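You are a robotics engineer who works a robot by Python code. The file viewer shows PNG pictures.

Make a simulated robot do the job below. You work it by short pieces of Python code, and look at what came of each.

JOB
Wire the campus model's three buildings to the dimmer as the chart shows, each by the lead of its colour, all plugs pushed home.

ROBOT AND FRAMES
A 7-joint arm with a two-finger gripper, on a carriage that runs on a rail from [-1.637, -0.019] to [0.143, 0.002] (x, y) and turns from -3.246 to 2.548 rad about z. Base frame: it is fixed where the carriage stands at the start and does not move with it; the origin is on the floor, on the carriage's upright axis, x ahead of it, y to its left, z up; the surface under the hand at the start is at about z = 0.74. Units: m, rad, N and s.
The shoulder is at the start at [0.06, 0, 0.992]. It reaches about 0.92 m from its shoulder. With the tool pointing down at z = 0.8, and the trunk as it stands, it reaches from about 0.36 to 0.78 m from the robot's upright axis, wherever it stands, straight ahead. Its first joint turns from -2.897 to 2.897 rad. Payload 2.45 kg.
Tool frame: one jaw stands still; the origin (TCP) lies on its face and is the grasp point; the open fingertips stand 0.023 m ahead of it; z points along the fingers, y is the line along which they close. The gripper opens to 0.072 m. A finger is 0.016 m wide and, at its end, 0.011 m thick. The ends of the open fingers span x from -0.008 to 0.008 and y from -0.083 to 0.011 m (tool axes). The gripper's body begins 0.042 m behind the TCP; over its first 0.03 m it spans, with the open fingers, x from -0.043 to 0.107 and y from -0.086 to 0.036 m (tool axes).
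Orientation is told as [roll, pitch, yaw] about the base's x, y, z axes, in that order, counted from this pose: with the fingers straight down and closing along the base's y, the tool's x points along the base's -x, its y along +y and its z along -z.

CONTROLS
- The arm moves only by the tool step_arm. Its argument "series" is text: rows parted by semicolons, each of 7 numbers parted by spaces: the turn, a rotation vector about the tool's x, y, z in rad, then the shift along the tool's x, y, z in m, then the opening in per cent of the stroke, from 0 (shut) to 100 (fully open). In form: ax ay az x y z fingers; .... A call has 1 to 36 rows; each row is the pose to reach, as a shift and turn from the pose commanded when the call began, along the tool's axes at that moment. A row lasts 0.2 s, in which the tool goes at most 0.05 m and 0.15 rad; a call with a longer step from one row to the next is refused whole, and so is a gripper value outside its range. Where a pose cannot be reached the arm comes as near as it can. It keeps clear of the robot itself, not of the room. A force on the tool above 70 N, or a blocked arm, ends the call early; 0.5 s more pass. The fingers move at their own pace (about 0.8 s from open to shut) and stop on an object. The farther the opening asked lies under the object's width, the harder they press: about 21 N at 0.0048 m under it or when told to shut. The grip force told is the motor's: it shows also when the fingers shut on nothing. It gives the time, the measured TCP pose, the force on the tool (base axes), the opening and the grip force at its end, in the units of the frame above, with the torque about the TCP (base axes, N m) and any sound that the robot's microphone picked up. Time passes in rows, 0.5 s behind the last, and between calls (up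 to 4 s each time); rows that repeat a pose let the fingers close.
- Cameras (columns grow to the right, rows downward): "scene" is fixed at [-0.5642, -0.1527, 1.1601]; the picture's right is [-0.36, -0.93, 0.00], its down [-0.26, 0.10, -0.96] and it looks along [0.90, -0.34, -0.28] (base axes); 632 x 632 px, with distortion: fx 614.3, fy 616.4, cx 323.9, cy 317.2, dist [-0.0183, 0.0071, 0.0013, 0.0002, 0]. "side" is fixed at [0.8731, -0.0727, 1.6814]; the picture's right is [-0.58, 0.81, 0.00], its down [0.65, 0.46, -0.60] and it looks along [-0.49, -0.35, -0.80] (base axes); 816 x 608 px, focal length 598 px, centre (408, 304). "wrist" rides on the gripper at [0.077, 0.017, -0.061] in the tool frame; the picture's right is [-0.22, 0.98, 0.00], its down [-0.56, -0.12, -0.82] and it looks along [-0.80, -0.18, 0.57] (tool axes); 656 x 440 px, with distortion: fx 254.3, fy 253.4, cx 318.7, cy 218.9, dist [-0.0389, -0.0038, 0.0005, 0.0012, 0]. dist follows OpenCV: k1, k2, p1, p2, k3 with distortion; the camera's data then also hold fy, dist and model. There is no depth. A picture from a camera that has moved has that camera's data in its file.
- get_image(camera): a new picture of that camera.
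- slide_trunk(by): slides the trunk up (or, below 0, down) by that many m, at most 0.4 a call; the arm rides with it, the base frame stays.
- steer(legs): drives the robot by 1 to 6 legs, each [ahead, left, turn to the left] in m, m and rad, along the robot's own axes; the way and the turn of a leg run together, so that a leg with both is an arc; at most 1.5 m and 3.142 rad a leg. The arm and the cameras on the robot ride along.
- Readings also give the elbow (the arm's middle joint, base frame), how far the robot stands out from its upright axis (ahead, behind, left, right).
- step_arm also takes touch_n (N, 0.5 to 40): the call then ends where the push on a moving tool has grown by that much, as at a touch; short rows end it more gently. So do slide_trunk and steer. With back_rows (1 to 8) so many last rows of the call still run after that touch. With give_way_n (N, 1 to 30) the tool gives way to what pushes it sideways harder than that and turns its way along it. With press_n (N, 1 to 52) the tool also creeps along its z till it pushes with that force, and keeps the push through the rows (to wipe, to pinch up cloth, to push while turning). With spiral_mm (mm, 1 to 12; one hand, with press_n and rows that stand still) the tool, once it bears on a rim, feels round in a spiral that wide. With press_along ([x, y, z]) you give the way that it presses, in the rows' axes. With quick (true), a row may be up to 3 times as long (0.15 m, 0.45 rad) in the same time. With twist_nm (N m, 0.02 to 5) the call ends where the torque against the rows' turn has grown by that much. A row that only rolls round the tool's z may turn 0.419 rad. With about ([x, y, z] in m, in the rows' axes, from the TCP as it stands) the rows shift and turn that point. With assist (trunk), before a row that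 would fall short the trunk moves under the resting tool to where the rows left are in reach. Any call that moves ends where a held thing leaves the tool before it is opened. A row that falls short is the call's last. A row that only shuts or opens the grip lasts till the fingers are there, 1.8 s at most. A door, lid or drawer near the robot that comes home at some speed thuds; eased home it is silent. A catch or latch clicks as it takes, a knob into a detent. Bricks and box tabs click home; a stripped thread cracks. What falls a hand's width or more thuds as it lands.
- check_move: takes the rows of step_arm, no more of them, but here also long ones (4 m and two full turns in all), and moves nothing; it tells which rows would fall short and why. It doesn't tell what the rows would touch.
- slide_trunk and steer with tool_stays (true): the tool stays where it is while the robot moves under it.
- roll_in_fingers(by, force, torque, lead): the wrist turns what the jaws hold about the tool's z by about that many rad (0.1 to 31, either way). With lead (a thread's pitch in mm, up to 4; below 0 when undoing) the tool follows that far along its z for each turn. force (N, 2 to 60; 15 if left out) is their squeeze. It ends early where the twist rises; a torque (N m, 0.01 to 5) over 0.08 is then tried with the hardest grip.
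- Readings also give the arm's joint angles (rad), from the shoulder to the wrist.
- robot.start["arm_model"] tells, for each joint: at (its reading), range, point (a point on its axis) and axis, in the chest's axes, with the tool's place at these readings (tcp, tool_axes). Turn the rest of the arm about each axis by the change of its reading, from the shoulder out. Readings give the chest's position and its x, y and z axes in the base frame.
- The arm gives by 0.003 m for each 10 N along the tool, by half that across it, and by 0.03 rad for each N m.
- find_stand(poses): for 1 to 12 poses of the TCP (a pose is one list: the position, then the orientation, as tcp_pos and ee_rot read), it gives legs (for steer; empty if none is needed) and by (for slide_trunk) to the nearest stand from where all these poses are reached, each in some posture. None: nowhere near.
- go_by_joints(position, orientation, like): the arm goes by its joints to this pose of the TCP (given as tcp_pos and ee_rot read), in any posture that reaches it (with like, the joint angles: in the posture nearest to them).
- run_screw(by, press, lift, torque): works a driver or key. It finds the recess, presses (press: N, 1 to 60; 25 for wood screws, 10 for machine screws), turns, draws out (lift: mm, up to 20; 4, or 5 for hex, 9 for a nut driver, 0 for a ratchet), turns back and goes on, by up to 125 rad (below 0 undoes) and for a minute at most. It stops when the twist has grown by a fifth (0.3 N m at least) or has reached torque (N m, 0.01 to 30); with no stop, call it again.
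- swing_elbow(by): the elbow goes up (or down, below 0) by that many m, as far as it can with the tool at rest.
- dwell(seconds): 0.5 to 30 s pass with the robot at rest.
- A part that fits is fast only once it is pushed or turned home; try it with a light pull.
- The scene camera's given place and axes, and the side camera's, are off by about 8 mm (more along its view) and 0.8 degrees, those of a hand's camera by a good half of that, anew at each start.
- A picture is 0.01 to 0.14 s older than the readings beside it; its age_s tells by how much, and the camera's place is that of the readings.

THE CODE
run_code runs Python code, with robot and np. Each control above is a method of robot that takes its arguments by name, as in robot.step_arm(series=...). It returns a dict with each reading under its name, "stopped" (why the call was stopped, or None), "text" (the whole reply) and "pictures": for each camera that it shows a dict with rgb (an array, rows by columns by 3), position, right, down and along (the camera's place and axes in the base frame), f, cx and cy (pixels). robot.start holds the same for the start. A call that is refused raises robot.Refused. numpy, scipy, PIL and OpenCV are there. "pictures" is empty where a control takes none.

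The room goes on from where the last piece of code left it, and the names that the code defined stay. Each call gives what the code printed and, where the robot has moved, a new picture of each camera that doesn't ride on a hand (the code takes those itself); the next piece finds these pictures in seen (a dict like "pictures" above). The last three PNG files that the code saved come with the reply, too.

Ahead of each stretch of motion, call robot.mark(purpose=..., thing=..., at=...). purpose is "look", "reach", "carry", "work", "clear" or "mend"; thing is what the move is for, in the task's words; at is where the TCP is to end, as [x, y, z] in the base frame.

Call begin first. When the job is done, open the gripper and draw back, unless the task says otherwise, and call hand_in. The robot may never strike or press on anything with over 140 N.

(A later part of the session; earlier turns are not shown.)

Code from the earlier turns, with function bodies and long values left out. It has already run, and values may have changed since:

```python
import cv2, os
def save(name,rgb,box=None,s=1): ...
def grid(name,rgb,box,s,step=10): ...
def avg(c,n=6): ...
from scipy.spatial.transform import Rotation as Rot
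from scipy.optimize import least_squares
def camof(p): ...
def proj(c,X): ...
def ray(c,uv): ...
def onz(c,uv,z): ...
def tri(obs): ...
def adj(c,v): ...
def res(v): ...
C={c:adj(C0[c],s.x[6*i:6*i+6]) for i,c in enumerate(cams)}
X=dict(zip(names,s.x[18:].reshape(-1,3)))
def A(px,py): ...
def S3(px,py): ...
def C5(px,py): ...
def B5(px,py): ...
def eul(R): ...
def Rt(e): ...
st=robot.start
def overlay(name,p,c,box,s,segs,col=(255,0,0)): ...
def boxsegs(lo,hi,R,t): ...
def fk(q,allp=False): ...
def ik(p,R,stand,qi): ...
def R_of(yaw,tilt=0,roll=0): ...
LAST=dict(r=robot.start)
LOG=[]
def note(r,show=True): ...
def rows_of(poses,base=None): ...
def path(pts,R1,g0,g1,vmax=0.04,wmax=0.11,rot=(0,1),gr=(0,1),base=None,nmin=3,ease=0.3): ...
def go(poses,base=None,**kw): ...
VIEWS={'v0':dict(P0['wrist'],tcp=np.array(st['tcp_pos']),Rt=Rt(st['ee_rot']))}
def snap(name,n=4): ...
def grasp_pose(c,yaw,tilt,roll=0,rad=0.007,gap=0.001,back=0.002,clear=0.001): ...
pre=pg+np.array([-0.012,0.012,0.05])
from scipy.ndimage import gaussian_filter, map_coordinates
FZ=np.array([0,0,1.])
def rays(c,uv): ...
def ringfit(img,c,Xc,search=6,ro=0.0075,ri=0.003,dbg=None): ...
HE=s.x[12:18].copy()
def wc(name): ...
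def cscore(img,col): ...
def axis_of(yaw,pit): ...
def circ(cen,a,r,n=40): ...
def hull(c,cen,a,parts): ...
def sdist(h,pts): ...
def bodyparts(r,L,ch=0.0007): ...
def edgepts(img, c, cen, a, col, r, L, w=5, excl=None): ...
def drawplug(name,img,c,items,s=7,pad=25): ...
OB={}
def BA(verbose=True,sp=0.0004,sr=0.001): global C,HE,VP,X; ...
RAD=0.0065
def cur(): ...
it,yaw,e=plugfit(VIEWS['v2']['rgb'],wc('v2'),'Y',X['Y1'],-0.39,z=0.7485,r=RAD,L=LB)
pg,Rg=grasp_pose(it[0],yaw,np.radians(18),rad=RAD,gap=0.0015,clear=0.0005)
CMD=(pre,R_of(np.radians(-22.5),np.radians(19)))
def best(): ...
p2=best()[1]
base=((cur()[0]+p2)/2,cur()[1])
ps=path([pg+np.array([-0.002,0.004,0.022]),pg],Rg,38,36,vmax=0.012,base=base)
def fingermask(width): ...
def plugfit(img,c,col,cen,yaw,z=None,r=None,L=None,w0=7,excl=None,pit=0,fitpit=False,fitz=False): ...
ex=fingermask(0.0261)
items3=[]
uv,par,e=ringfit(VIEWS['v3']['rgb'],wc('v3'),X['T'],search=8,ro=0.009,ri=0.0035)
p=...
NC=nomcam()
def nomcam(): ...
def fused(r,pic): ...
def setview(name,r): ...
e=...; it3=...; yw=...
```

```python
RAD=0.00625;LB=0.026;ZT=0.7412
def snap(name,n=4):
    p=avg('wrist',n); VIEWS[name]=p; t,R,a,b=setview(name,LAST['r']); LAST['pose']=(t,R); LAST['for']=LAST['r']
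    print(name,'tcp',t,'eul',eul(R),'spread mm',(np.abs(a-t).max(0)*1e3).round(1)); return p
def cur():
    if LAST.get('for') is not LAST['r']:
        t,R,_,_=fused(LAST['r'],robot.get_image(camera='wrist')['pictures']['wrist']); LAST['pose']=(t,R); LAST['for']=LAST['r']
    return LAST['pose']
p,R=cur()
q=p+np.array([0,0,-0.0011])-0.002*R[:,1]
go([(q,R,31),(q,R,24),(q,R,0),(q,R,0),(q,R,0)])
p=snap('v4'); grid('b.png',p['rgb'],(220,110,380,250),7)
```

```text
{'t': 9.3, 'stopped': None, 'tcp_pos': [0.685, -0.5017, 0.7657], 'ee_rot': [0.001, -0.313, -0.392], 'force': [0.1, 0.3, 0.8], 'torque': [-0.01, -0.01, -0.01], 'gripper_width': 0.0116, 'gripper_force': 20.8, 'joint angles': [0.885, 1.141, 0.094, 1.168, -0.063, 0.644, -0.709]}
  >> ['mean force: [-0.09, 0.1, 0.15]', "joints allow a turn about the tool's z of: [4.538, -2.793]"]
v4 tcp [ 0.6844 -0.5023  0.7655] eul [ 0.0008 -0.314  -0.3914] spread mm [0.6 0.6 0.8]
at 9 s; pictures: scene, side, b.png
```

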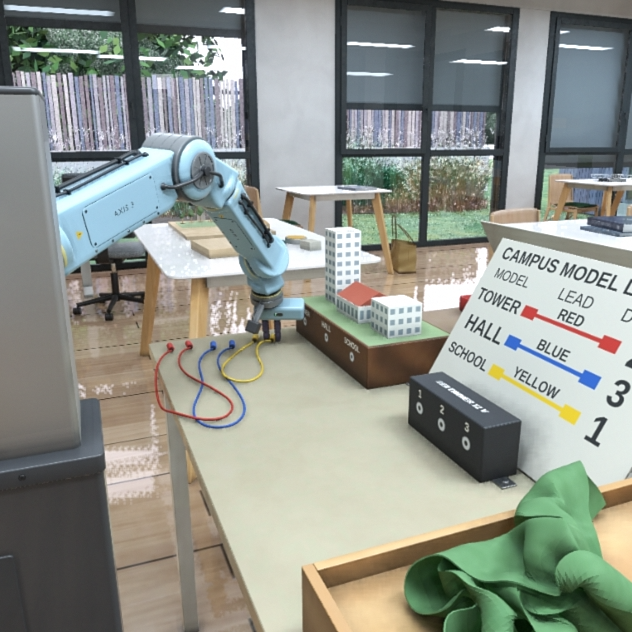

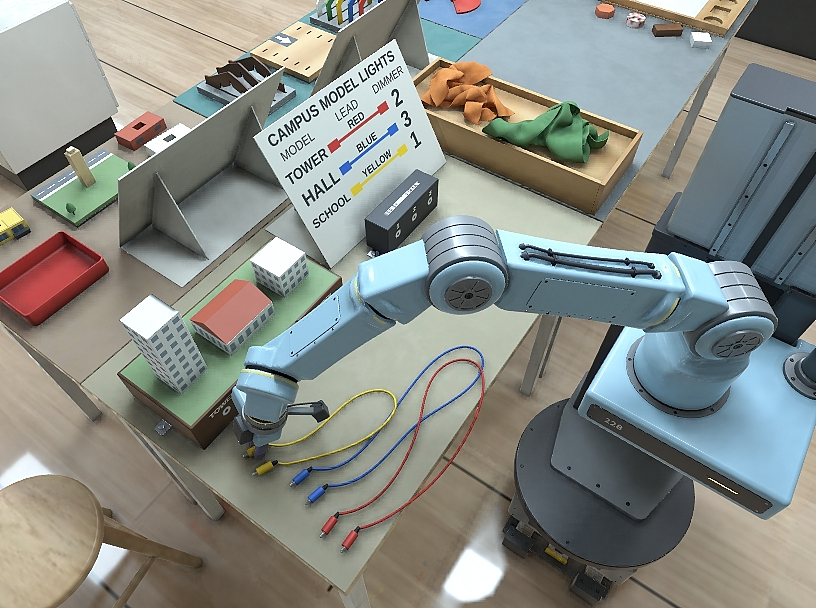

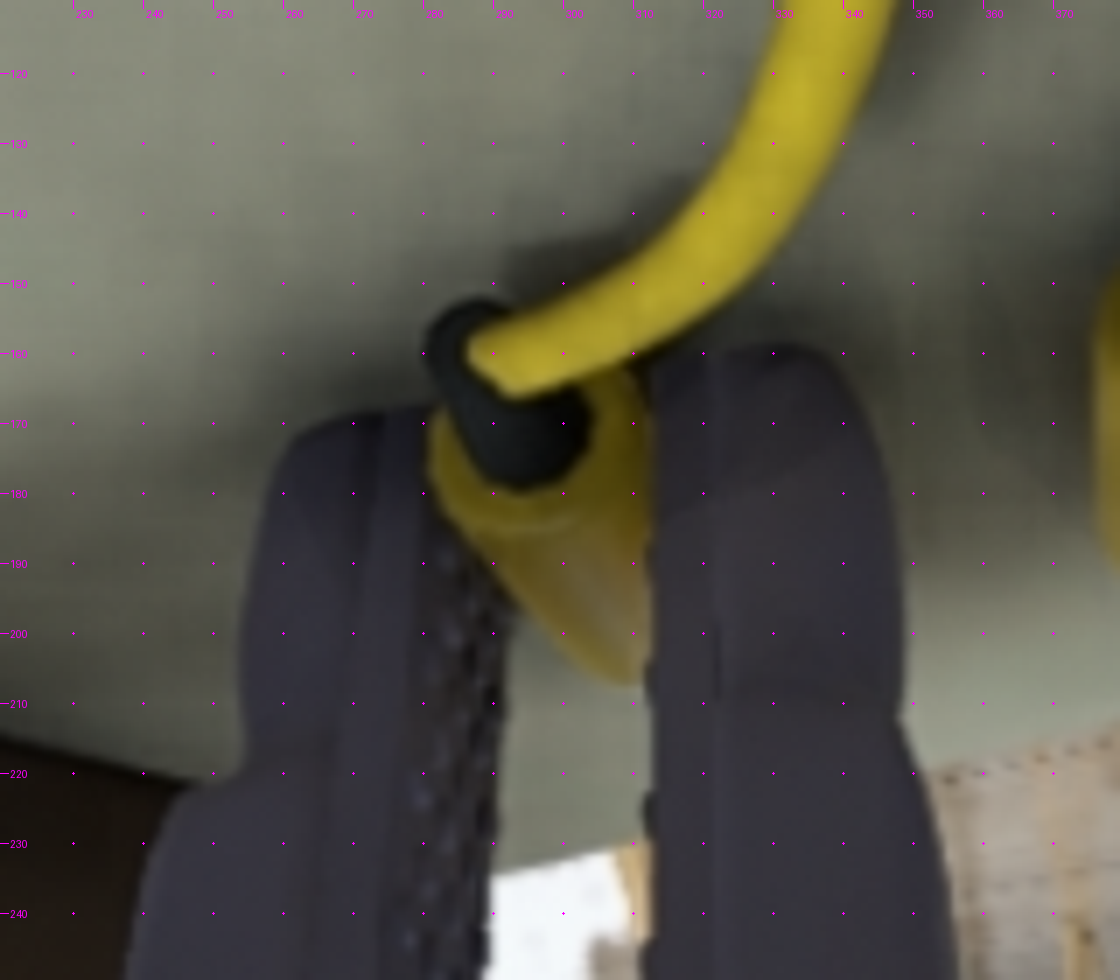

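```python
PIN=0.009
def inhand(vn,col,guess=None,fitpit=False,draw='c.png',zplug=None):
    v=VIEWS[vn]; t,R=v['tcp'],v['Rt']; c=wc(vn)
    ct,at=guess if guess is not None else (np.array([-0.003,-0.006,0.020]),None)
    a=R@at if at is not None else np.r_[-R[:2,0]/np.linalg.norm(R[:2,0]),0]
    cen=t+R@ct
    it,yw,e=plugfit(v['rgb'],c,col,cen,np.arctan2(a[1],a[0]),z=cen[2] if zplug is None else zplug,r=RAD,L=LB,w0=5,excl=fm_held(),pit=np.arcsin(a[2]),fitpit=fitpit)
    ct2=R.T@(it[0]-t); at2=R.T@it[1]
    print('in hand: centre',ct2,'axis',at2,'tip',ct2+at2*(LB/2+PIN),'rms',round(e,2),len(it[4]))
    if draw: drawplug(draw,v['rgb'],c,[it],s=9)
    return ct2,at2
def fm_held():
    m=np.zeros((440,656),bool); m[:,310:]=True; return m
H=inhand('v4','Y',zplug=ZT+RAD)
FN=np.array([-0.0128,1,0]);FN/=np.linalg.norm(FN); FU=np.array([FN[1],-FN[0],0])
def sock_pose(S,H,d,lat=0,up=0):
    """tool pose that puts the pin's tip d in front of socket S"""
    ct,at=H; a=-FN
    y=np.array([0,1.,0]); y=y-at*(y@at); y/=np.linalg.norm(y)
    R=np.c_[a,FU,np.cross(a,FU)]@np.c_[at,y,np.cross(at,y)].T
    return S+FN*d+FU*lat+FZ*up-R@(ct+at*(LB/2+PIN)),R
pp,Rp=sock_pose(X['D1'],H,0.016,lat=0.015,up=0.002); print(pp,eul(Rp))
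p,R=cur()
ps=path([p+[-0.003,0.008,0.05],(0.56,-0.50,0.85),(0.30,-0.51,0.83),pp+[0.025,0.02,0.005],pp],Rp,0,0,vmax=0.035,rot=(0.08,0.7))
print(len(ps),robot.check_move(series=rows_of(ps))['text'])
```

```text
in hand: centre [-0.0037 -0.0069  0.0202] axis [-0.9511 -0.0005  0.3088] tip [-0.0246 -0.0069  0.027 ] rms 0.26 52
[ 0.2024 -0.5416  0.8016] [ 0.     -0.314  -1.5575]
31 every row is in reach
at 9 s; pictures: scene, side, c.png
```

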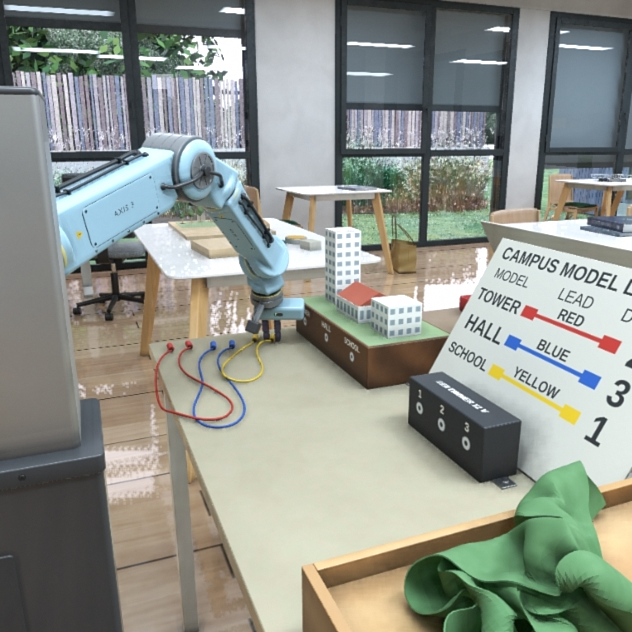

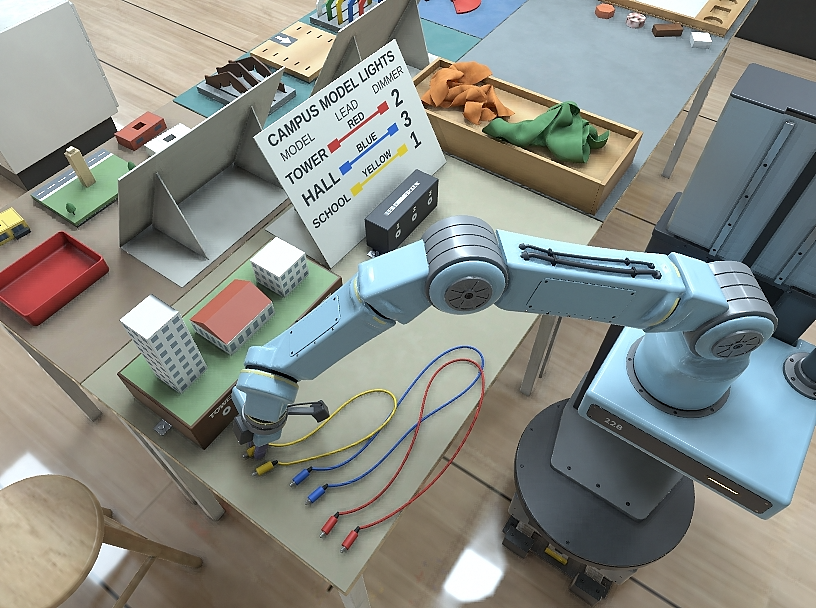

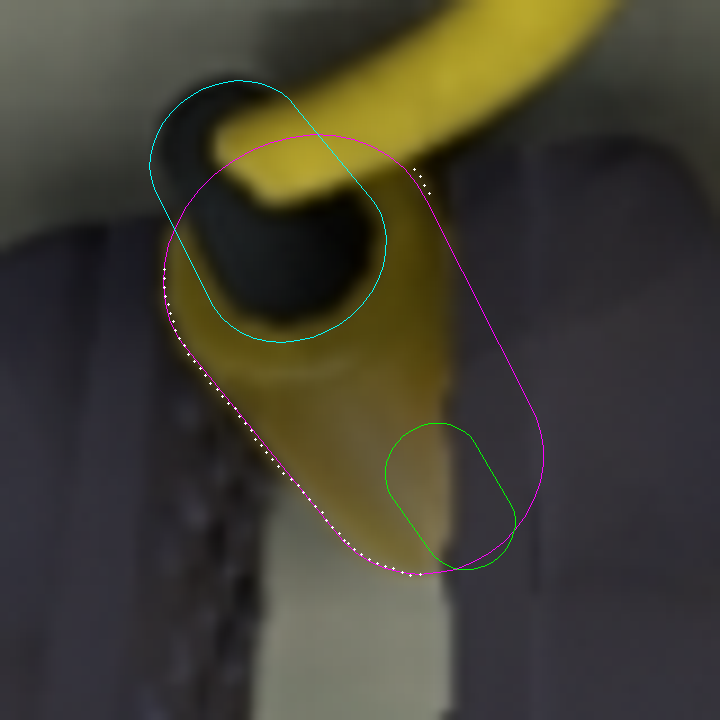

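```python
ps=path([p+[-0.003,0.008,0.05],(0.56,-0.50,0.85),(0.30,-0.51,0.83),pp+[0.025,0.02,0.005],pp],Rp,0,0,vmax=0.04,wmax=0.135,rot=(0.05,0.88))
print(len(ps))
robot.mark(purpose='carry',thing='yellow plug to dimmer socket 1',at=list(sock_pose(X['D1'],H,-PIN)[0]))
go(ps); print(pp)
v=snap('v5'); save('a.png',v['rgb'],s=2); grid('b.png',v['rgb'],(220,110,380,250),7)
```

```text
19
{'t': 13.5, 'stopped': None, 'tcp_pos': [0.2019, -0.5417, 0.7993], 'ee_rot': [-0.002, -0.318, -1.56], 'force': [0.6, -0.6, -0.5], 'torque': [0.01, -0.02, -0.05], 'gripper_width': 0.0116, 'gripper_force': 21.1, 'joint angles': [1.515, 0.792, -0.063, 1.913, 0.283, 0.145, -0.337]}
  >> ["joints allow a turn about the tool's z of: [4.538, -4.014]"]
[ 0.2024 -0.5416  0.8016]
v5 tcp [ 0.202  -0.5421  0.8001] eul [-0.0025 -0.3179 -1.5601] spread mm [0.2 0.5 1.1]
at 14 s; pictures: scene, side, a.png, b.png
```

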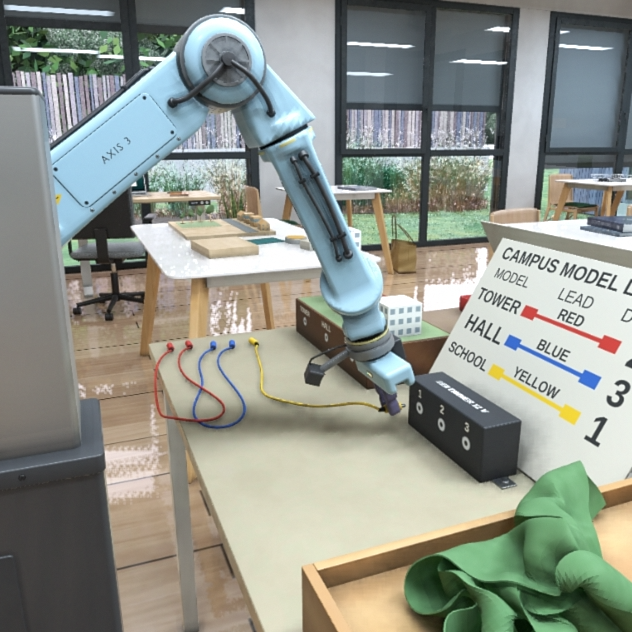

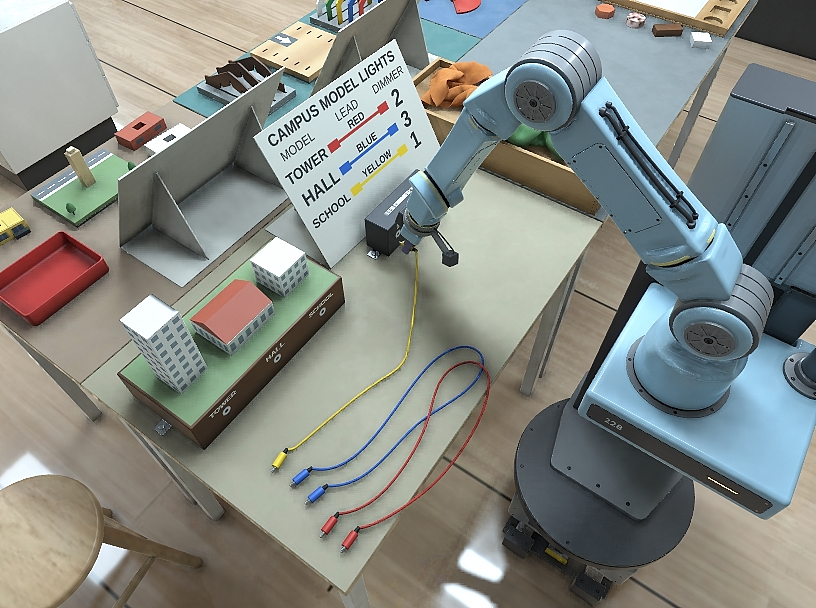

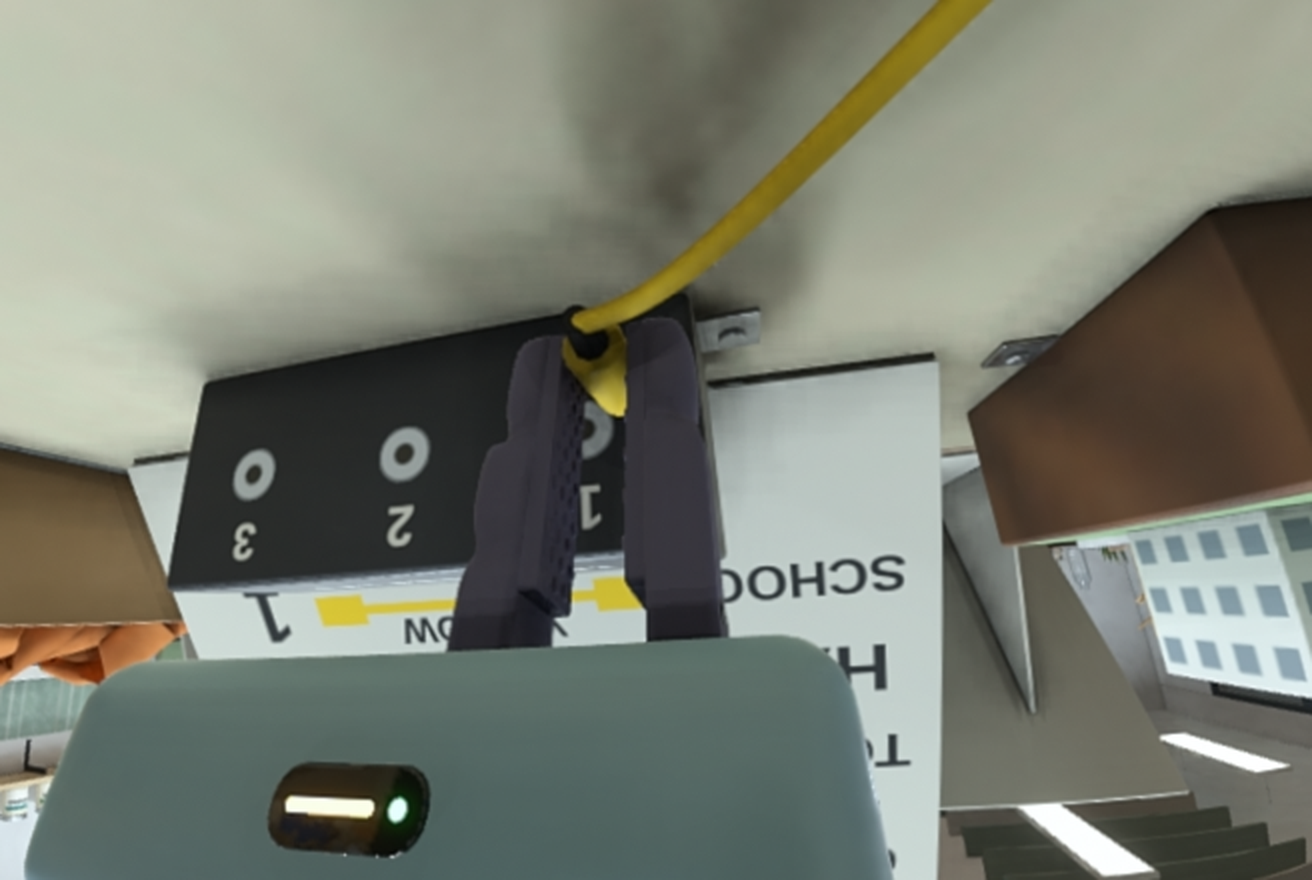

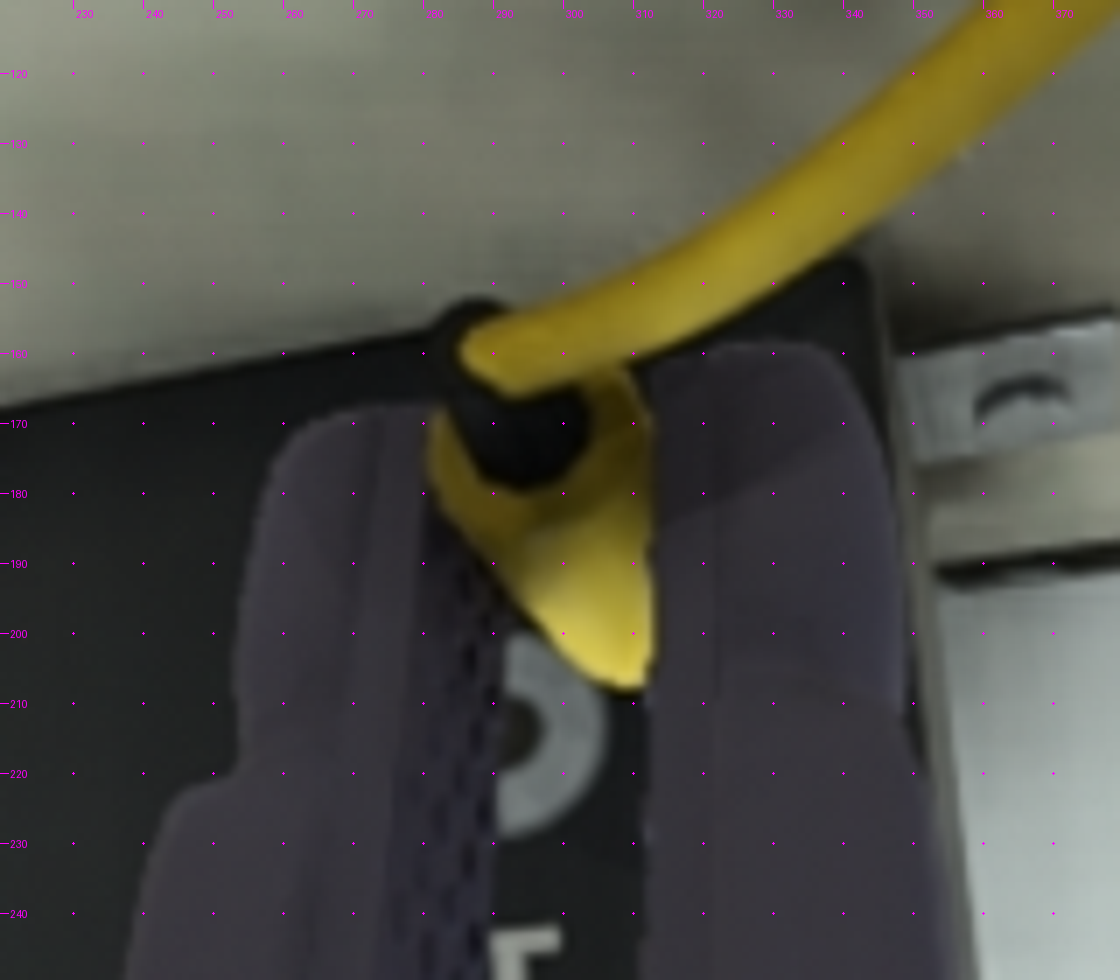

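```python
def ringfit2(img,c,Xc,valid=None,search=6,ro=0.009,ri=0.0035,free=False):
    g=img.astype(float).mean(2); uv0=proj(c,Xc)[0]
    e=proj(c,np.array([Xc+1.4*ro*(np.cos(a)*FU+np.sin(a)*FZ) for a in np.linspace(0,6.28,24)]))
    h=np.ceil(np.abs(e-uv0).max(0)).astype(int)+2+search; ss=4
    gx,gy=np.meshgrid(np.arange(-(h[0]+search+2)*ss,(h[0]+search+2)*ss+1)/ss,np.arange(-(h[1]+search+2)*ss,(h[1]+search+2)*ss+1)/ss)
    d=rays(c,np.c_[gx.ravel(),gy.ravel()]+uv0); Q=c['t']+d*(((Xc-c['t'])@FN)/(d@FN))[:,None]-Xc
    rr=np.linalg.norm(Q,axis=1).reshape(gx.shape); gr=np.hypot(*np.gradient(rr))+1e-9
    tm=lambda ro,ri,sg:gaussian_filter(np.clip((ro-rr)/gr+.5,0,1)*np.clip((rr-ri)/gr+.5,0,1),abs(sg)*ss)
    px,py=np.meshgrid(np.arange(int(uv0[0])-h[0],int(uv0[0])+h[0]+1),np.arange(int(uv0[1])-h[1],int(uv0[1])+h[1]+1))
    ok=(px>=0)&(px<img.shape[1])&(py>=0)&(py<img.shape[0]); px,py=px[ok],py[ok]
    if valid is not None: k=valid[py,px]; px,py=px[k],py[k]
    samp=lambda T,v,m:map_coordinates(T,[(py[m]-uv0[1]-v[1]-gy[0,0])*ss,(px[m]-uv0[0]-v[0]-gx[0,0])*ss],order=1,mode='nearest')
    al=np.ones(len(px),bool)
    def f(v,T,m):
        I=g[py[m],px[m]]; Aa=np.c_[samp(T,v,m),np.ones(m.sum())]; k=np.linalg.lstsq(Aa,I,rcond=None)[0]
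        return (Aa@k-I)/(I.std()+1e-6) if k[0]>0 else np.ones(len(I))
    T=tm(ro,ri,0.9)
    b=min((np.mean(f([a,b],T,samp(rr,[a,b],al)<1.3*ro)**2),a,b) for a in range(-search,search+1) for b in range(-search,search+1))
    m=samp(rr,b[1:],al)<1.3*ro
    s=least_squares(lambda v:f(v,tm(v[3]*1e-3,v[4]*1e-3,v[2]) if free else tm(ro,ri,v[2]),m),[b[1]+.01,b[2]+.01,0.9]+([ro*1e3,ri*1e3] if free else []),jac='3-point',loss='soft_l1',f_scale=0.2,diff_step=None)
    return uv0+s.x[:2],s.x[2:],np.sqrt(np.mean(s.fun**2))
GAP=np.zeros((440,656),np.uint8); cv2.fillPoly(GAP,[np.array([(292,200),(295,200),(303,208),(310,210),(309,285),(288,285)])],1); GAP=GAP>0
for n in ['D1','D2','D3']:
    uv,par,e=ringfit2(v['rgb'],wc('v5'),X[n],valid=GAP if n=='D1' else None,free=n!='D1'); print(n,uv,uv-proj(wc('v5'),X[n])[0],par,e); OB[n,'v5']=(uv,0.4 if n=='D1' else 0.25)
for n,uv in dict(d3b=(102.5,191),d3t=(83,294.5),d1b=(343.3,145.3),mSb=(604,104)).items():
    print(n,np.array(uv)-proj(wc('v5'),X[n])[0]); OB[n,'v5']=(np.array(uv),1.2)
BA(verbose=False,sp=0.0004,sr=0.0008)
H4=inhand('v4','Y',zplug=ZT+RAD,draw=None)
H5=inhand('v5','Y',guess=H4)
def sock_here(vn,n):
    # the socket's place as this view sees it (takes out this pose reading's noise)
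    c=wc(vn); cb=C[vn]; return c['t']+c['R']@(cb['R'].T@(X[n]-cb['t']))
print(sock_here('v5','D1'))
P1={c:avg(c) for c in ['scene','side']}
t,R=cur(); cen=t+R@H4[0]; drawplug('a.png',P1['scene']['rgb'],C['scene'],[(cen,R@H4[1],RAD,LB,None)],s=12,pad=22)
```

```text
D1 [291.1585 214.2736] [-5.4225  1.1935] [0.9136] 0.19265764633273982
D2 [201.6295 226.4498] [-4.9119  1.0879] [0.9165 8.8285 3.4892] 0.058123907025195536
D3 [126.3994 236.774 ] [-4.6251  0.9808] [0.8413 8.8474 3.4883] 0.06306650460684994
d3b [-4.2986  0.3617]
d3t [-5.4138  1.6951]
d1b [-3.1607 -0.6693]
mSb [-4.58   -0.6456]
cost 40.36204304085851 280 HE [ 0.0006 -0.0038  0.0021  0.0016  0.0024  0.0044] sd [0.0003 0.0008 0.0006 0.0011 0.0012 0.0015] fing [-0.0002 -0.001  -0.0006]
cam in tool [ 0.0771  0.0179 -0.0571]
table 0.7417568371348933
D1 [ 0.1794 -0.5877  0.7825] [0.0004 0.0006 0.0009] 
D2 [ 0.1196 -0.5884  0.7825] [0.0004 0.0005 0.0009] 
D3 [ 0.0598 -0.5891  0.7825] [0.0006 0.0006 0.0009] 
H [ 0.5493 -0.5833  0.7824] [0.0005 0.0006 0.0009] 
S [ 0.4246 -0.5848  0.7823] [0.0005 0.0006 0.0009] 
T [ 0.6741 -0.5818  0.7826] [0.0006 0.0007 0.0009] 
in hand: centre [-0.0035 -0.0065  0.0201] axis [-0.9511 -0.0014  0.3088] tip [-0.0244 -0.0065  0.0269] rms 0.29 52
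in hand: centre [-0.0032 -0.0065  0.0201] axis [-0.9511 -0.0093  0.3088] tip [-0.0242 -0.0067  0.0268] rms 0.29 53
[ 0.179  -0.5874  0.7825]
at 14 s; pictures: c.png, a.png
```

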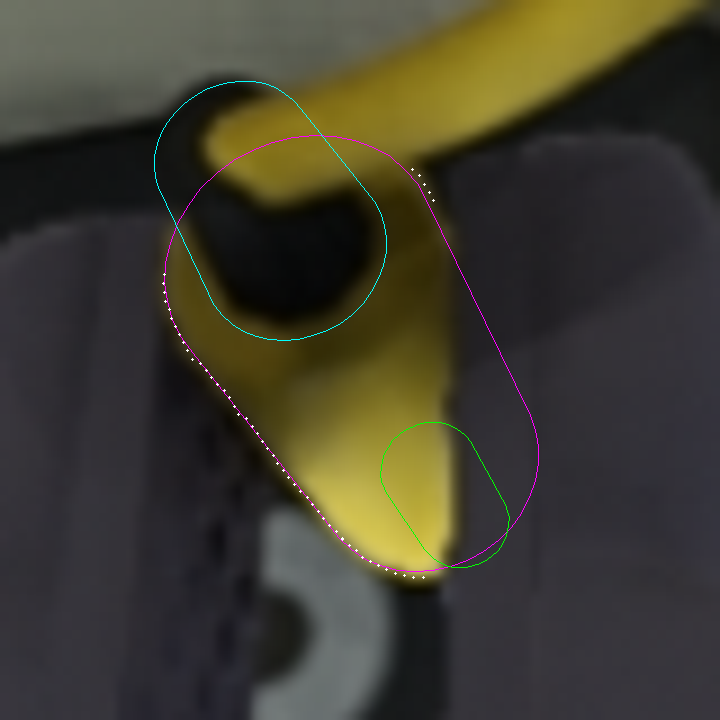

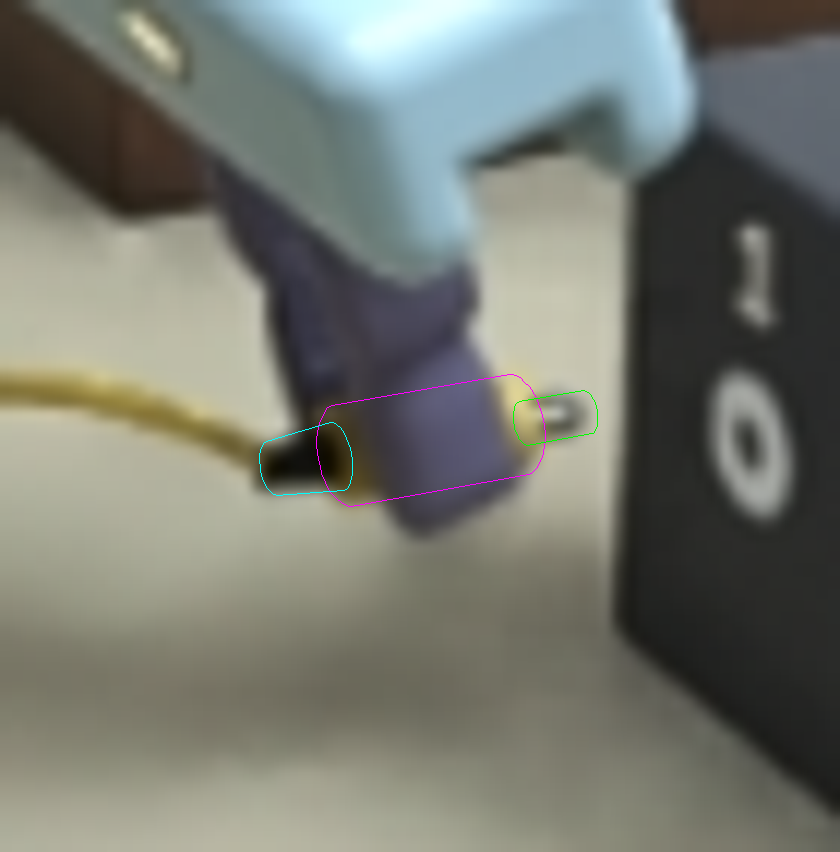

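```python
ZT=0.7417
H=inhand('v4','Y',zplug=X['Y1'][2],draw=None); H=(H[0],np.array([H[1][0],0,H[1][2]]))
print(X['Y1'])
def depth(S,H,pose=None):
    t,R=pose or cur(); d=t+R@(H[0]+H[1]*(LB/2+PIN))-S
    print('tip: lateral %.1f, out %.1f, up %.1f mm'%(d@FU*1e3,d@FN*1e3,d[2]*1e3)); return d
def insert_rows(S,H,end=-0.010,step=0.0015):
    a,R=sock_pose(S,H,0.003); b,_=sock_pose(S,H,0.009); p,_=cur()
    ps=path([(p+b)/2+FN*0.001-FU*((p-b)@FU)*0.3,b,a],R,0,0,vmax=0.005,ease=0.15)
    n=int(round((0.003-end)/step))
    return ps+[(sock_pose(S,H,d)[0],R,0) for d in np.linspace(0.003,end,n+1)[1:]]
S=sock_here('v5','D1'); depth(S,H)
ps=insert_rows(S,H); print(len(ps))
robot.mark(purpose='work',thing='push yellow plug into dimmer socket 1',at=list(sock_pose(S,H,-PIN)[0]))
go(ps,touch_n=8); depth(S,H)
v=snap('v6'); grid('b.png',v['rgb'],(220,110,380,250),7)
t,R=cur(); drawplug('a.png',avg('scene')['rgb'],C['scene'],[(t+R@H[0],R@H[1],RAD,LB,None)],s=12,pad=22)
```

```text
in hand: centre [-0.0026 -0.0061  0.0193] axis [-0.9511 -0.0004  0.3088] tip [-0.0235 -0.0061  0.0261] rms 0.26 52
[ 0.6892 -0.5112  0.748 ]
tip: lateral 17.4, out 14.6, up 0.2 mm
15
{'t': 17.2, 'stopped': "stopped in row 15: the force on the tool changed by as much as was asked; the commanded pose now lies on the row's line, as far along as the tool got", 'tcp_pos': [0.1842, -0.5614, 0.8004], 'ee_rot': [0.006, -0.304, -1.552], 'force': [2.3, -1.5, -0.3], 'torque': [-0.03, -0.03, 0.07], 'gripper_width': 0.0116, 'gripper_force': 20.8, 'joint angles': [1.56, 0.819, -0.056, 1.831, 0.241, 0.229, -0.38]}
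  >> ["joints allow a turn about the tool's z of: [4.538, -3.84]", "stopped in row 15: the force on the tool changed by as much as was asked; the commanded pose now lies on the row's line, as far along as the tool got"]
tip: lateral -0.4, out -4.2, up 1.1 mm
v6 tcp [ 0.1841 -0.5613  0.8015] eul [ 0.0051 -0.3037 -1.5517] spread mm [0.3 0.3 1.3]
at 17 s; pictures: scene, side, b.png, a.png
```

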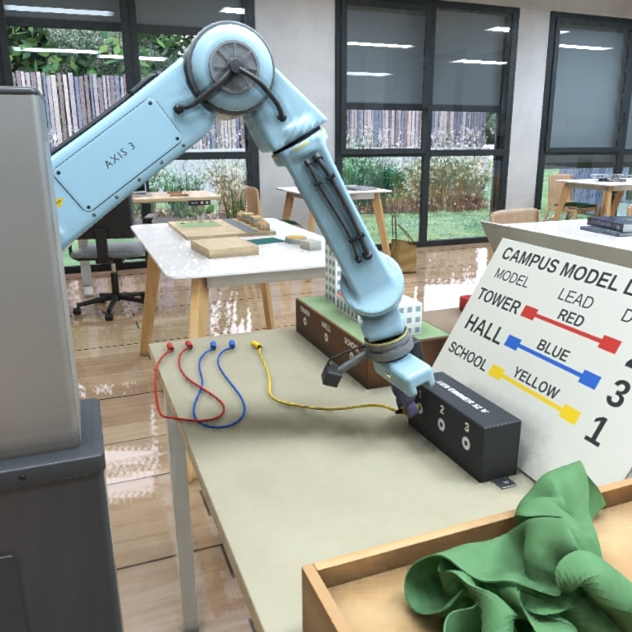

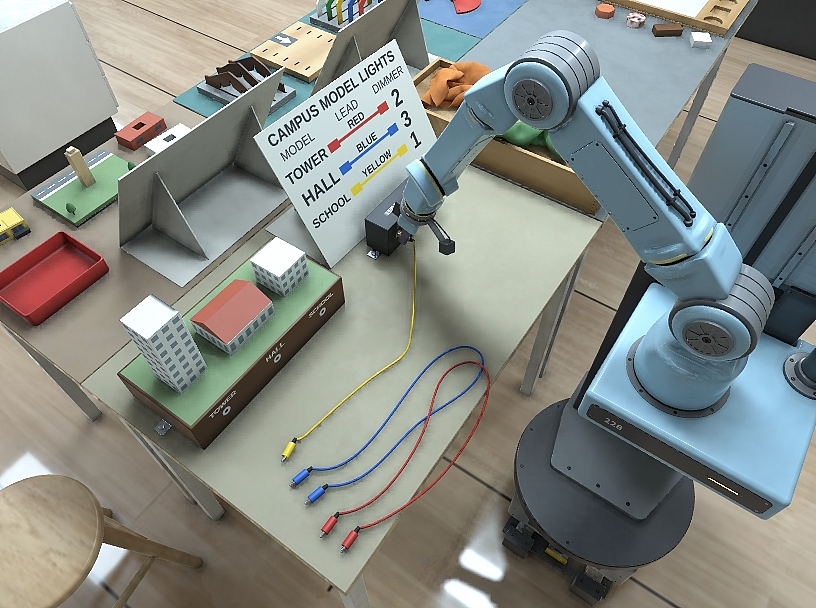

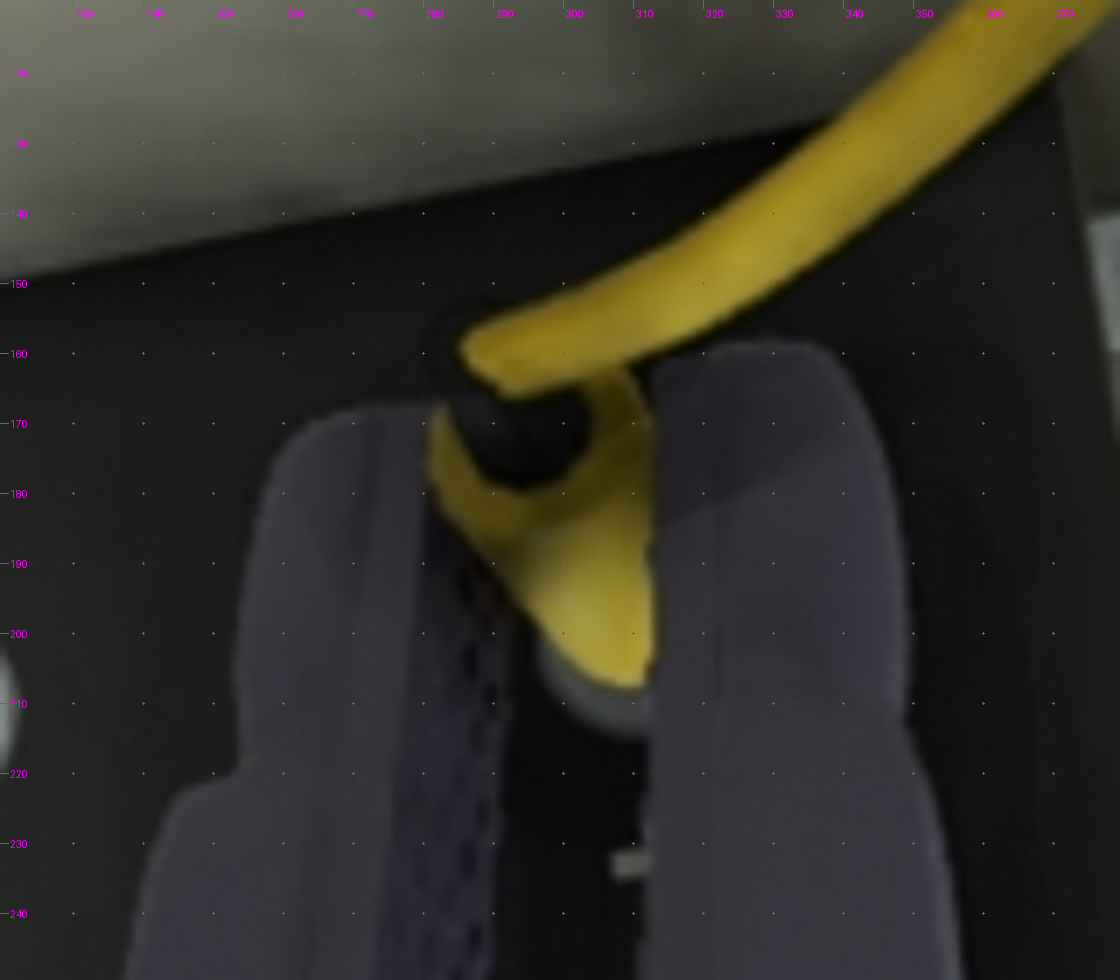

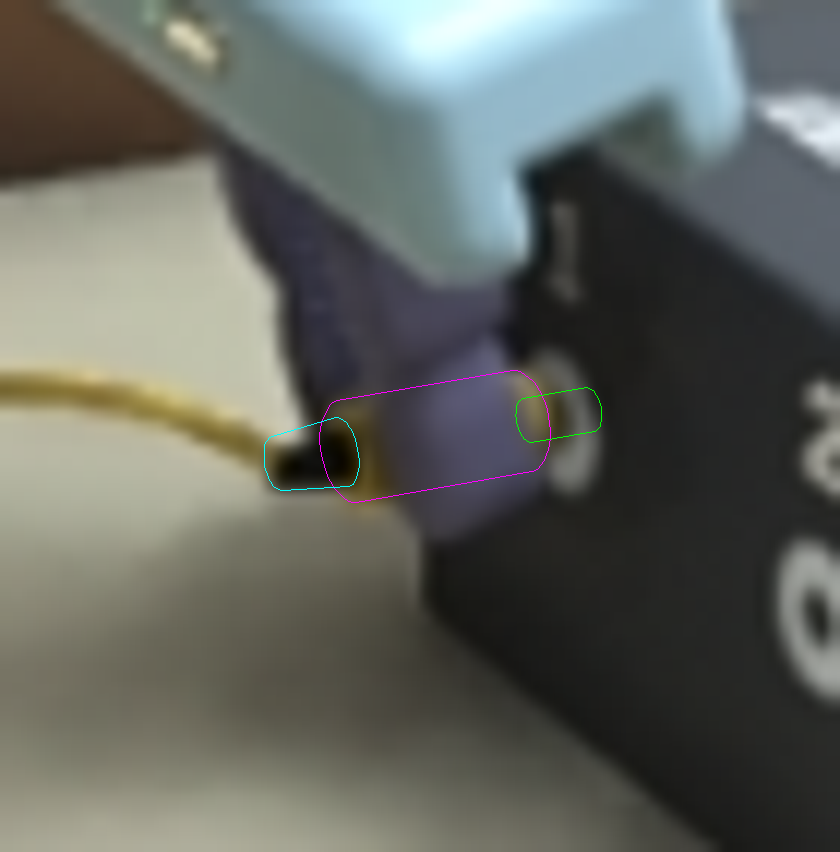

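```python
r=note(robot.step_arm(series='; '.join(['0 0 0 0 0 0 0']*6),press_n=18,press_along=[float(x) for x in H[1]])); print(r['text']); depth(S,H)
v=snap('v7'); grid('b.png',v['rgb'],(220,110,380,250),7)
t,R=cur(); drawplug('a.png',avg('scene')['rgb'],C['scene'],[(t+R@H[0],R@H[1],RAD,LB,None)],s=12,pad=22)
for n in ['D2','D3']:
  for vn in ['v6','v7']:
    uv,par,e=ringfit2(VIEWS[vn]['rgb'],wc(vn),X[n],free=True); print(n,vn,uv,uv-proj(wc(vn),X[n])[0],par,e); OB[n,vn]=(uv,0.25)
```

```text
{'t': 18.8, 'stopped': None, 'tcp_pos': [0.186, -0.5672, 0.8007], 'ee_rot': [0.006, -0.296, -1.555], 'force': [3.9, 18.2, 3.0], 'torque': [0.25, -0.03, -0.05], 'gripper_width': 0.0116, 'gripper_force': 21.0, 'joint angles': [1.553, 0.829, -0.065, 1.805, 0.234, 0.258, -0.38]}
  >> ['mean force: [2.88, 11.49, 1.4]', "joints allow a turn about the tool's z of: [4.363, -3.84]", 'heard: snap']
t: 18.8
tcp_pos: [0.186, -0.5672, 0.8007]
ee_rot: [0.006, -0.296, -1.555]
force: [3.9, 18.2, 3.0]
mean force: [2.88, 11.49, 1.4]
torque: [0.25, -0.03, -0.05]
gripper_width: 0.0116
gripper_force: 21.0
joint angles: [1.553, 0.829, -0.065, 1.805, 0.234, 0.258, -0.38]
elbow: [0.2007, -0.3232, 1.2402]
joints allow a turn about the tool's z of: [4.363, -3.84]
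trunk travel left (down, up): [-0.475, 0.115]
robot x, y, heading: [0.1374, 0.0043, 0.0]
stands out: [0.218, 1.985, 0.218, 0.596]
chest position: [0.1376, 0.0037, 0.9923]
chest axes: [[1.0, 0.0018, -0.0002], [-0.0018, 1.0, -0.0012], [0.0002, 0.0012, 1.0]]
heard: snap
tip: lateral 0.8, out -9.4, up 0.2 mm
v7 tcp [ 0.1853 -0.5666  0.8008] eul [ 0.0061 -0.2963 -1.5551] spread mm [1.7 1.5 0.3]
D2 v6 [206.9681 213.7763] [-1.7725  0.7452] [0.955  8.8009 3.4585] 0.08983273157289791
D2 v7 [201.7689 211.3497] [ 0.6372 -0.6239] [0.9675 8.7869 3.4521] 0.10118108055326357
D3 v6 [119.5964 227.1475] [-1.6415  0.6032] [0.9033 8.8374 3.5016] 0.06956924249473262
D3 v7 [112.7961 225.435 ] [ 0.643  -0.7246] [0.8942 8.8335 3.4898] 0.07151049618982418
at 19 s; pictures: scene, side, b.png, a.png
```

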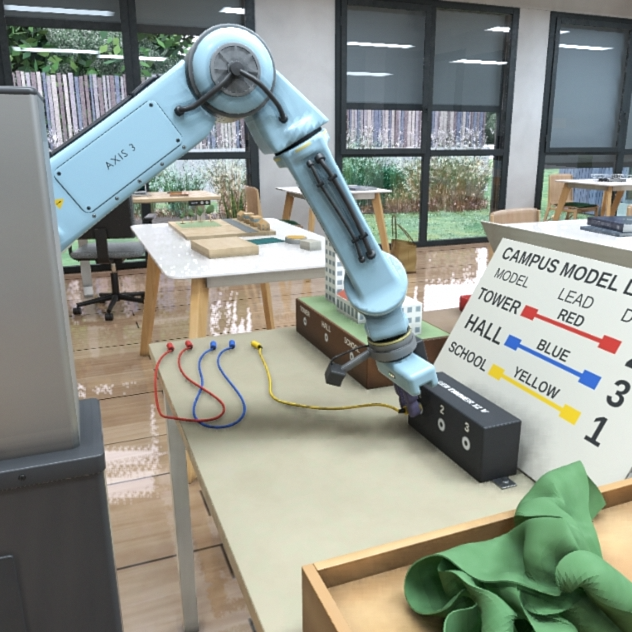

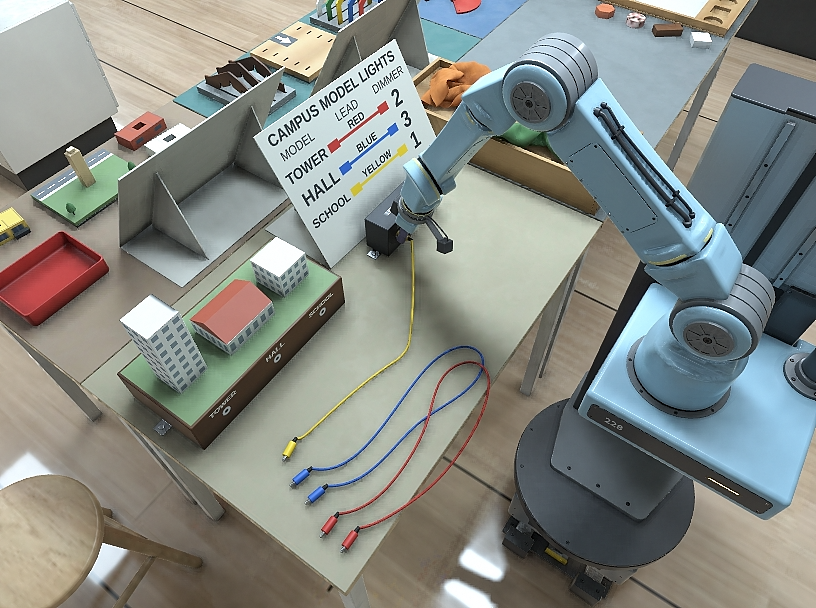

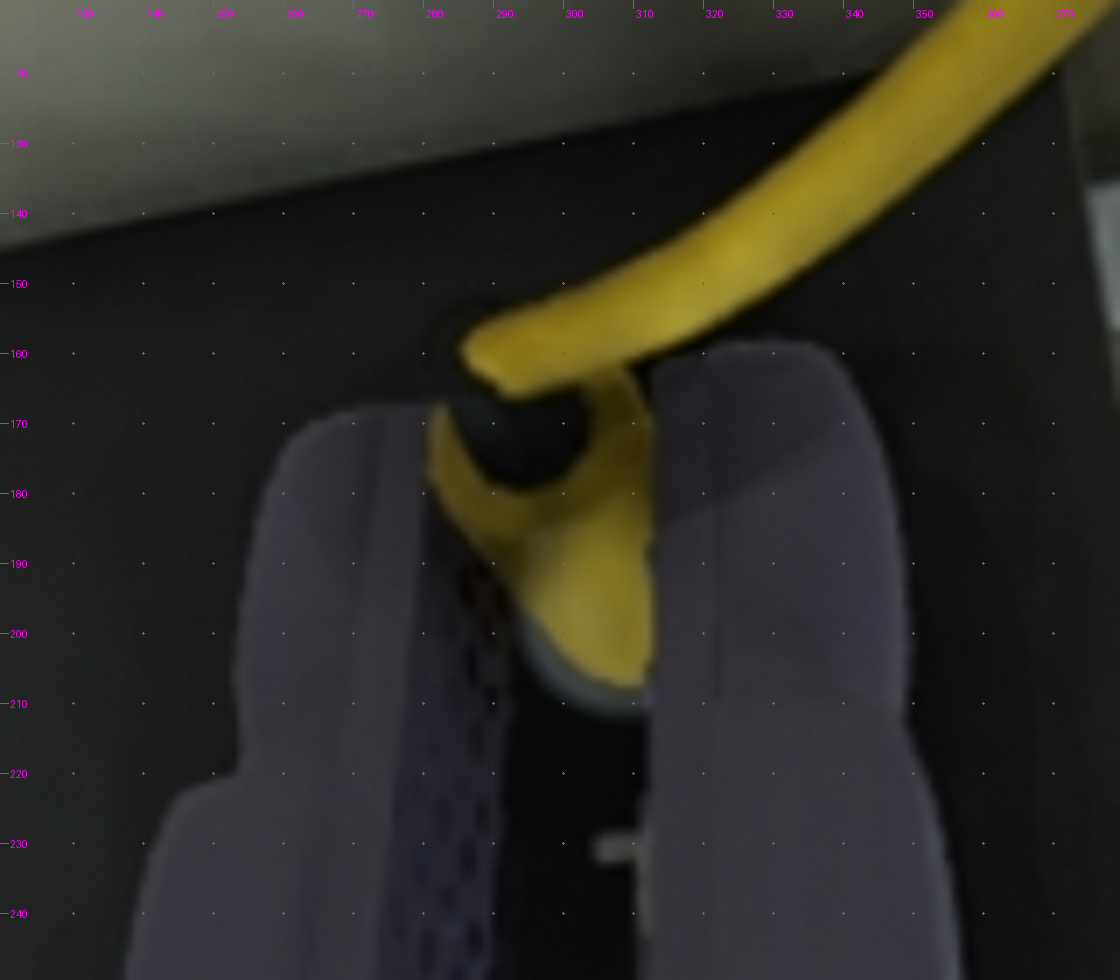

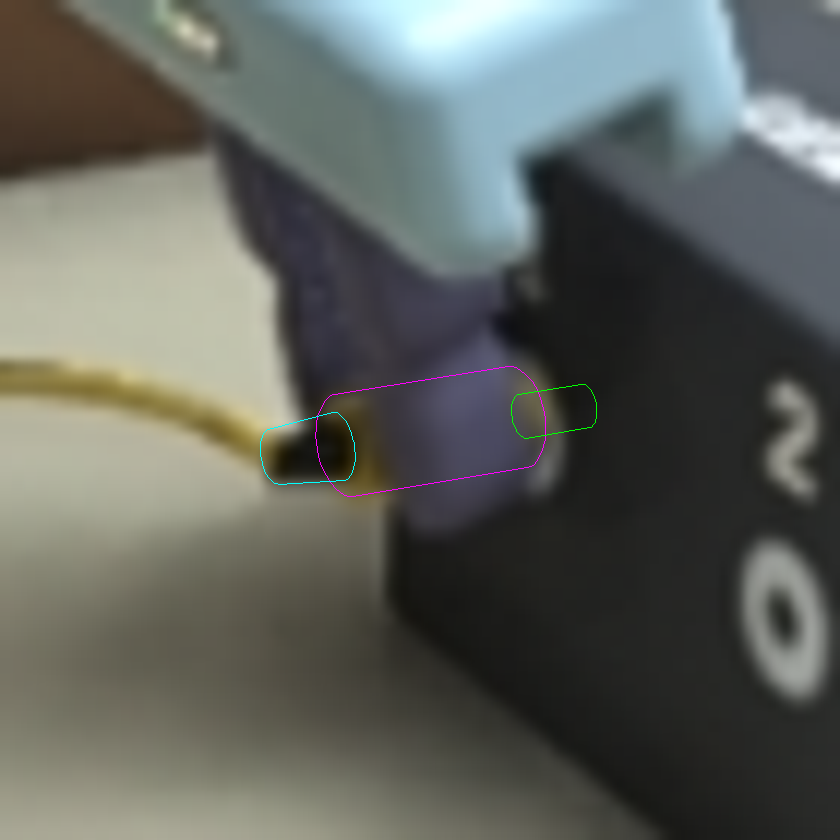

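```python
def along(H,ds,g=0): return '; '.join('0 0 0 %.5f %.5f %.5f %g'%(*(H[1]*d),g) for d in ds)
r=note(robot.step_arm(series=along(H,[-0.0016,-0.003,-0.003,-0.003]))); depth(S,H)
```

```text
{'t': 19.6, 'stopped': None, 'tcp_pos': [0.186, -0.567, 0.8005], 'ee_rot': [0.004, -0.305, -1.552], 'force': [4.5, 9.9, 2.8], 'torque': [0.08, -0.05, -0.02], 'gripper_width': 0.0116, 'gripper_force': 21.2, 'joint angles': [1.557, 0.826, -0.059, 1.812, 0.237, 0.239, -0.38]}
  >> ['mean force: [3.85, 9.59, 3.33]', "joints allow a turn about the tool's z of: [4.363, -3.84]"]
tip: lateral 1.1, out -9.2, up 1.0 mm
at 20 s; pictures: scene, side
```

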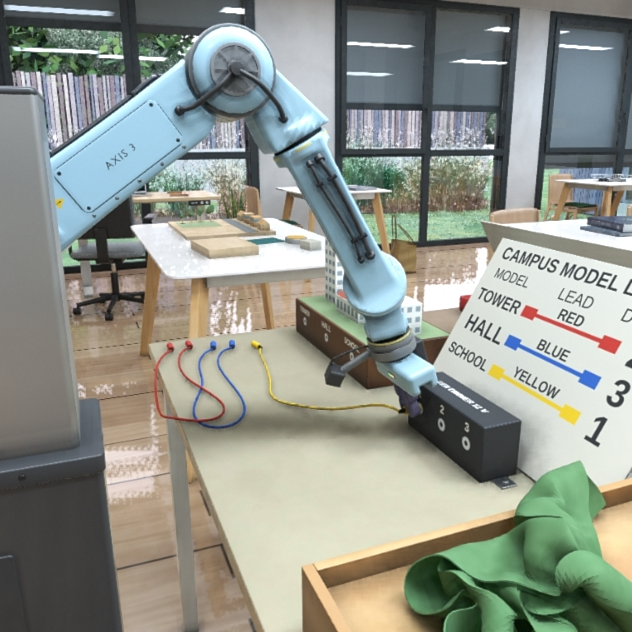

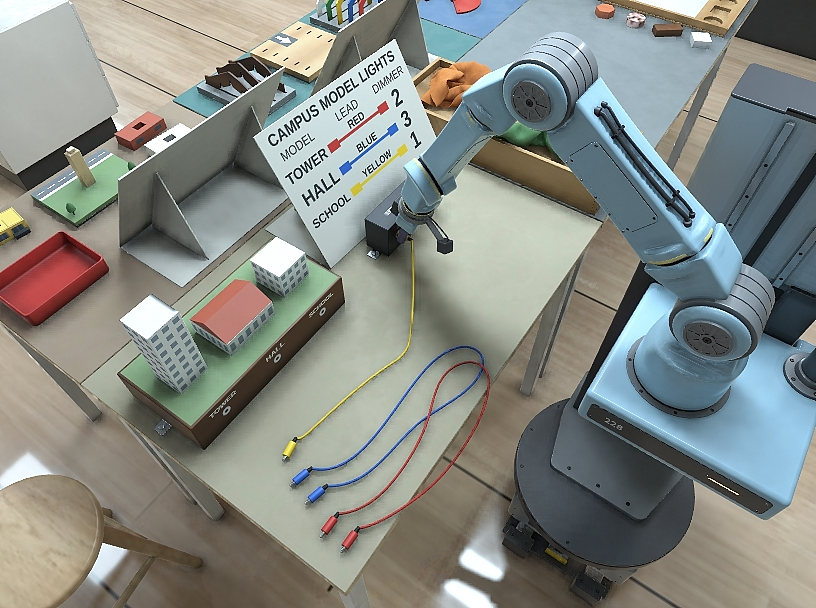

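```python
def shift_rows(dw,fr,g=0):
    R=cur()[1]; d=R.T@dw
    return '; '.join('0 0 0 %.5f %.5f %.5f %g'%(*(d*f),g) for f in fr)
r=note(robot.step_arm(series=shift_rows(FN*0.0043+FU*0.0009+FZ*0.0007,[0.55,1,1,1]))); depth(S,H)
```

```text
{'t': 20.5, 'stopped': None, 'tcp_pos': [0.1861, -0.5669, 0.8002], 'ee_rot': [0.006, -0.316, -1.556], 'force': [1.8, -3.2, -1.5], 'torque': [-0.02, -0.03, 0.08], 'gripper_width': 0.0116, 'gripper_force': 21.2, 'joint angles': [1.559, 0.824, -0.056, 1.822, 0.244, 0.22, -0.375]}
  >> ['mean force: [2.59, -3.17, -0.52]', "joints allow a turn about the tool's z of: [4.538, -3.84]"]
tip: lateral 1.2, out -9.3, up 0.3 mm
at 21 s; pictures: scene, side
```

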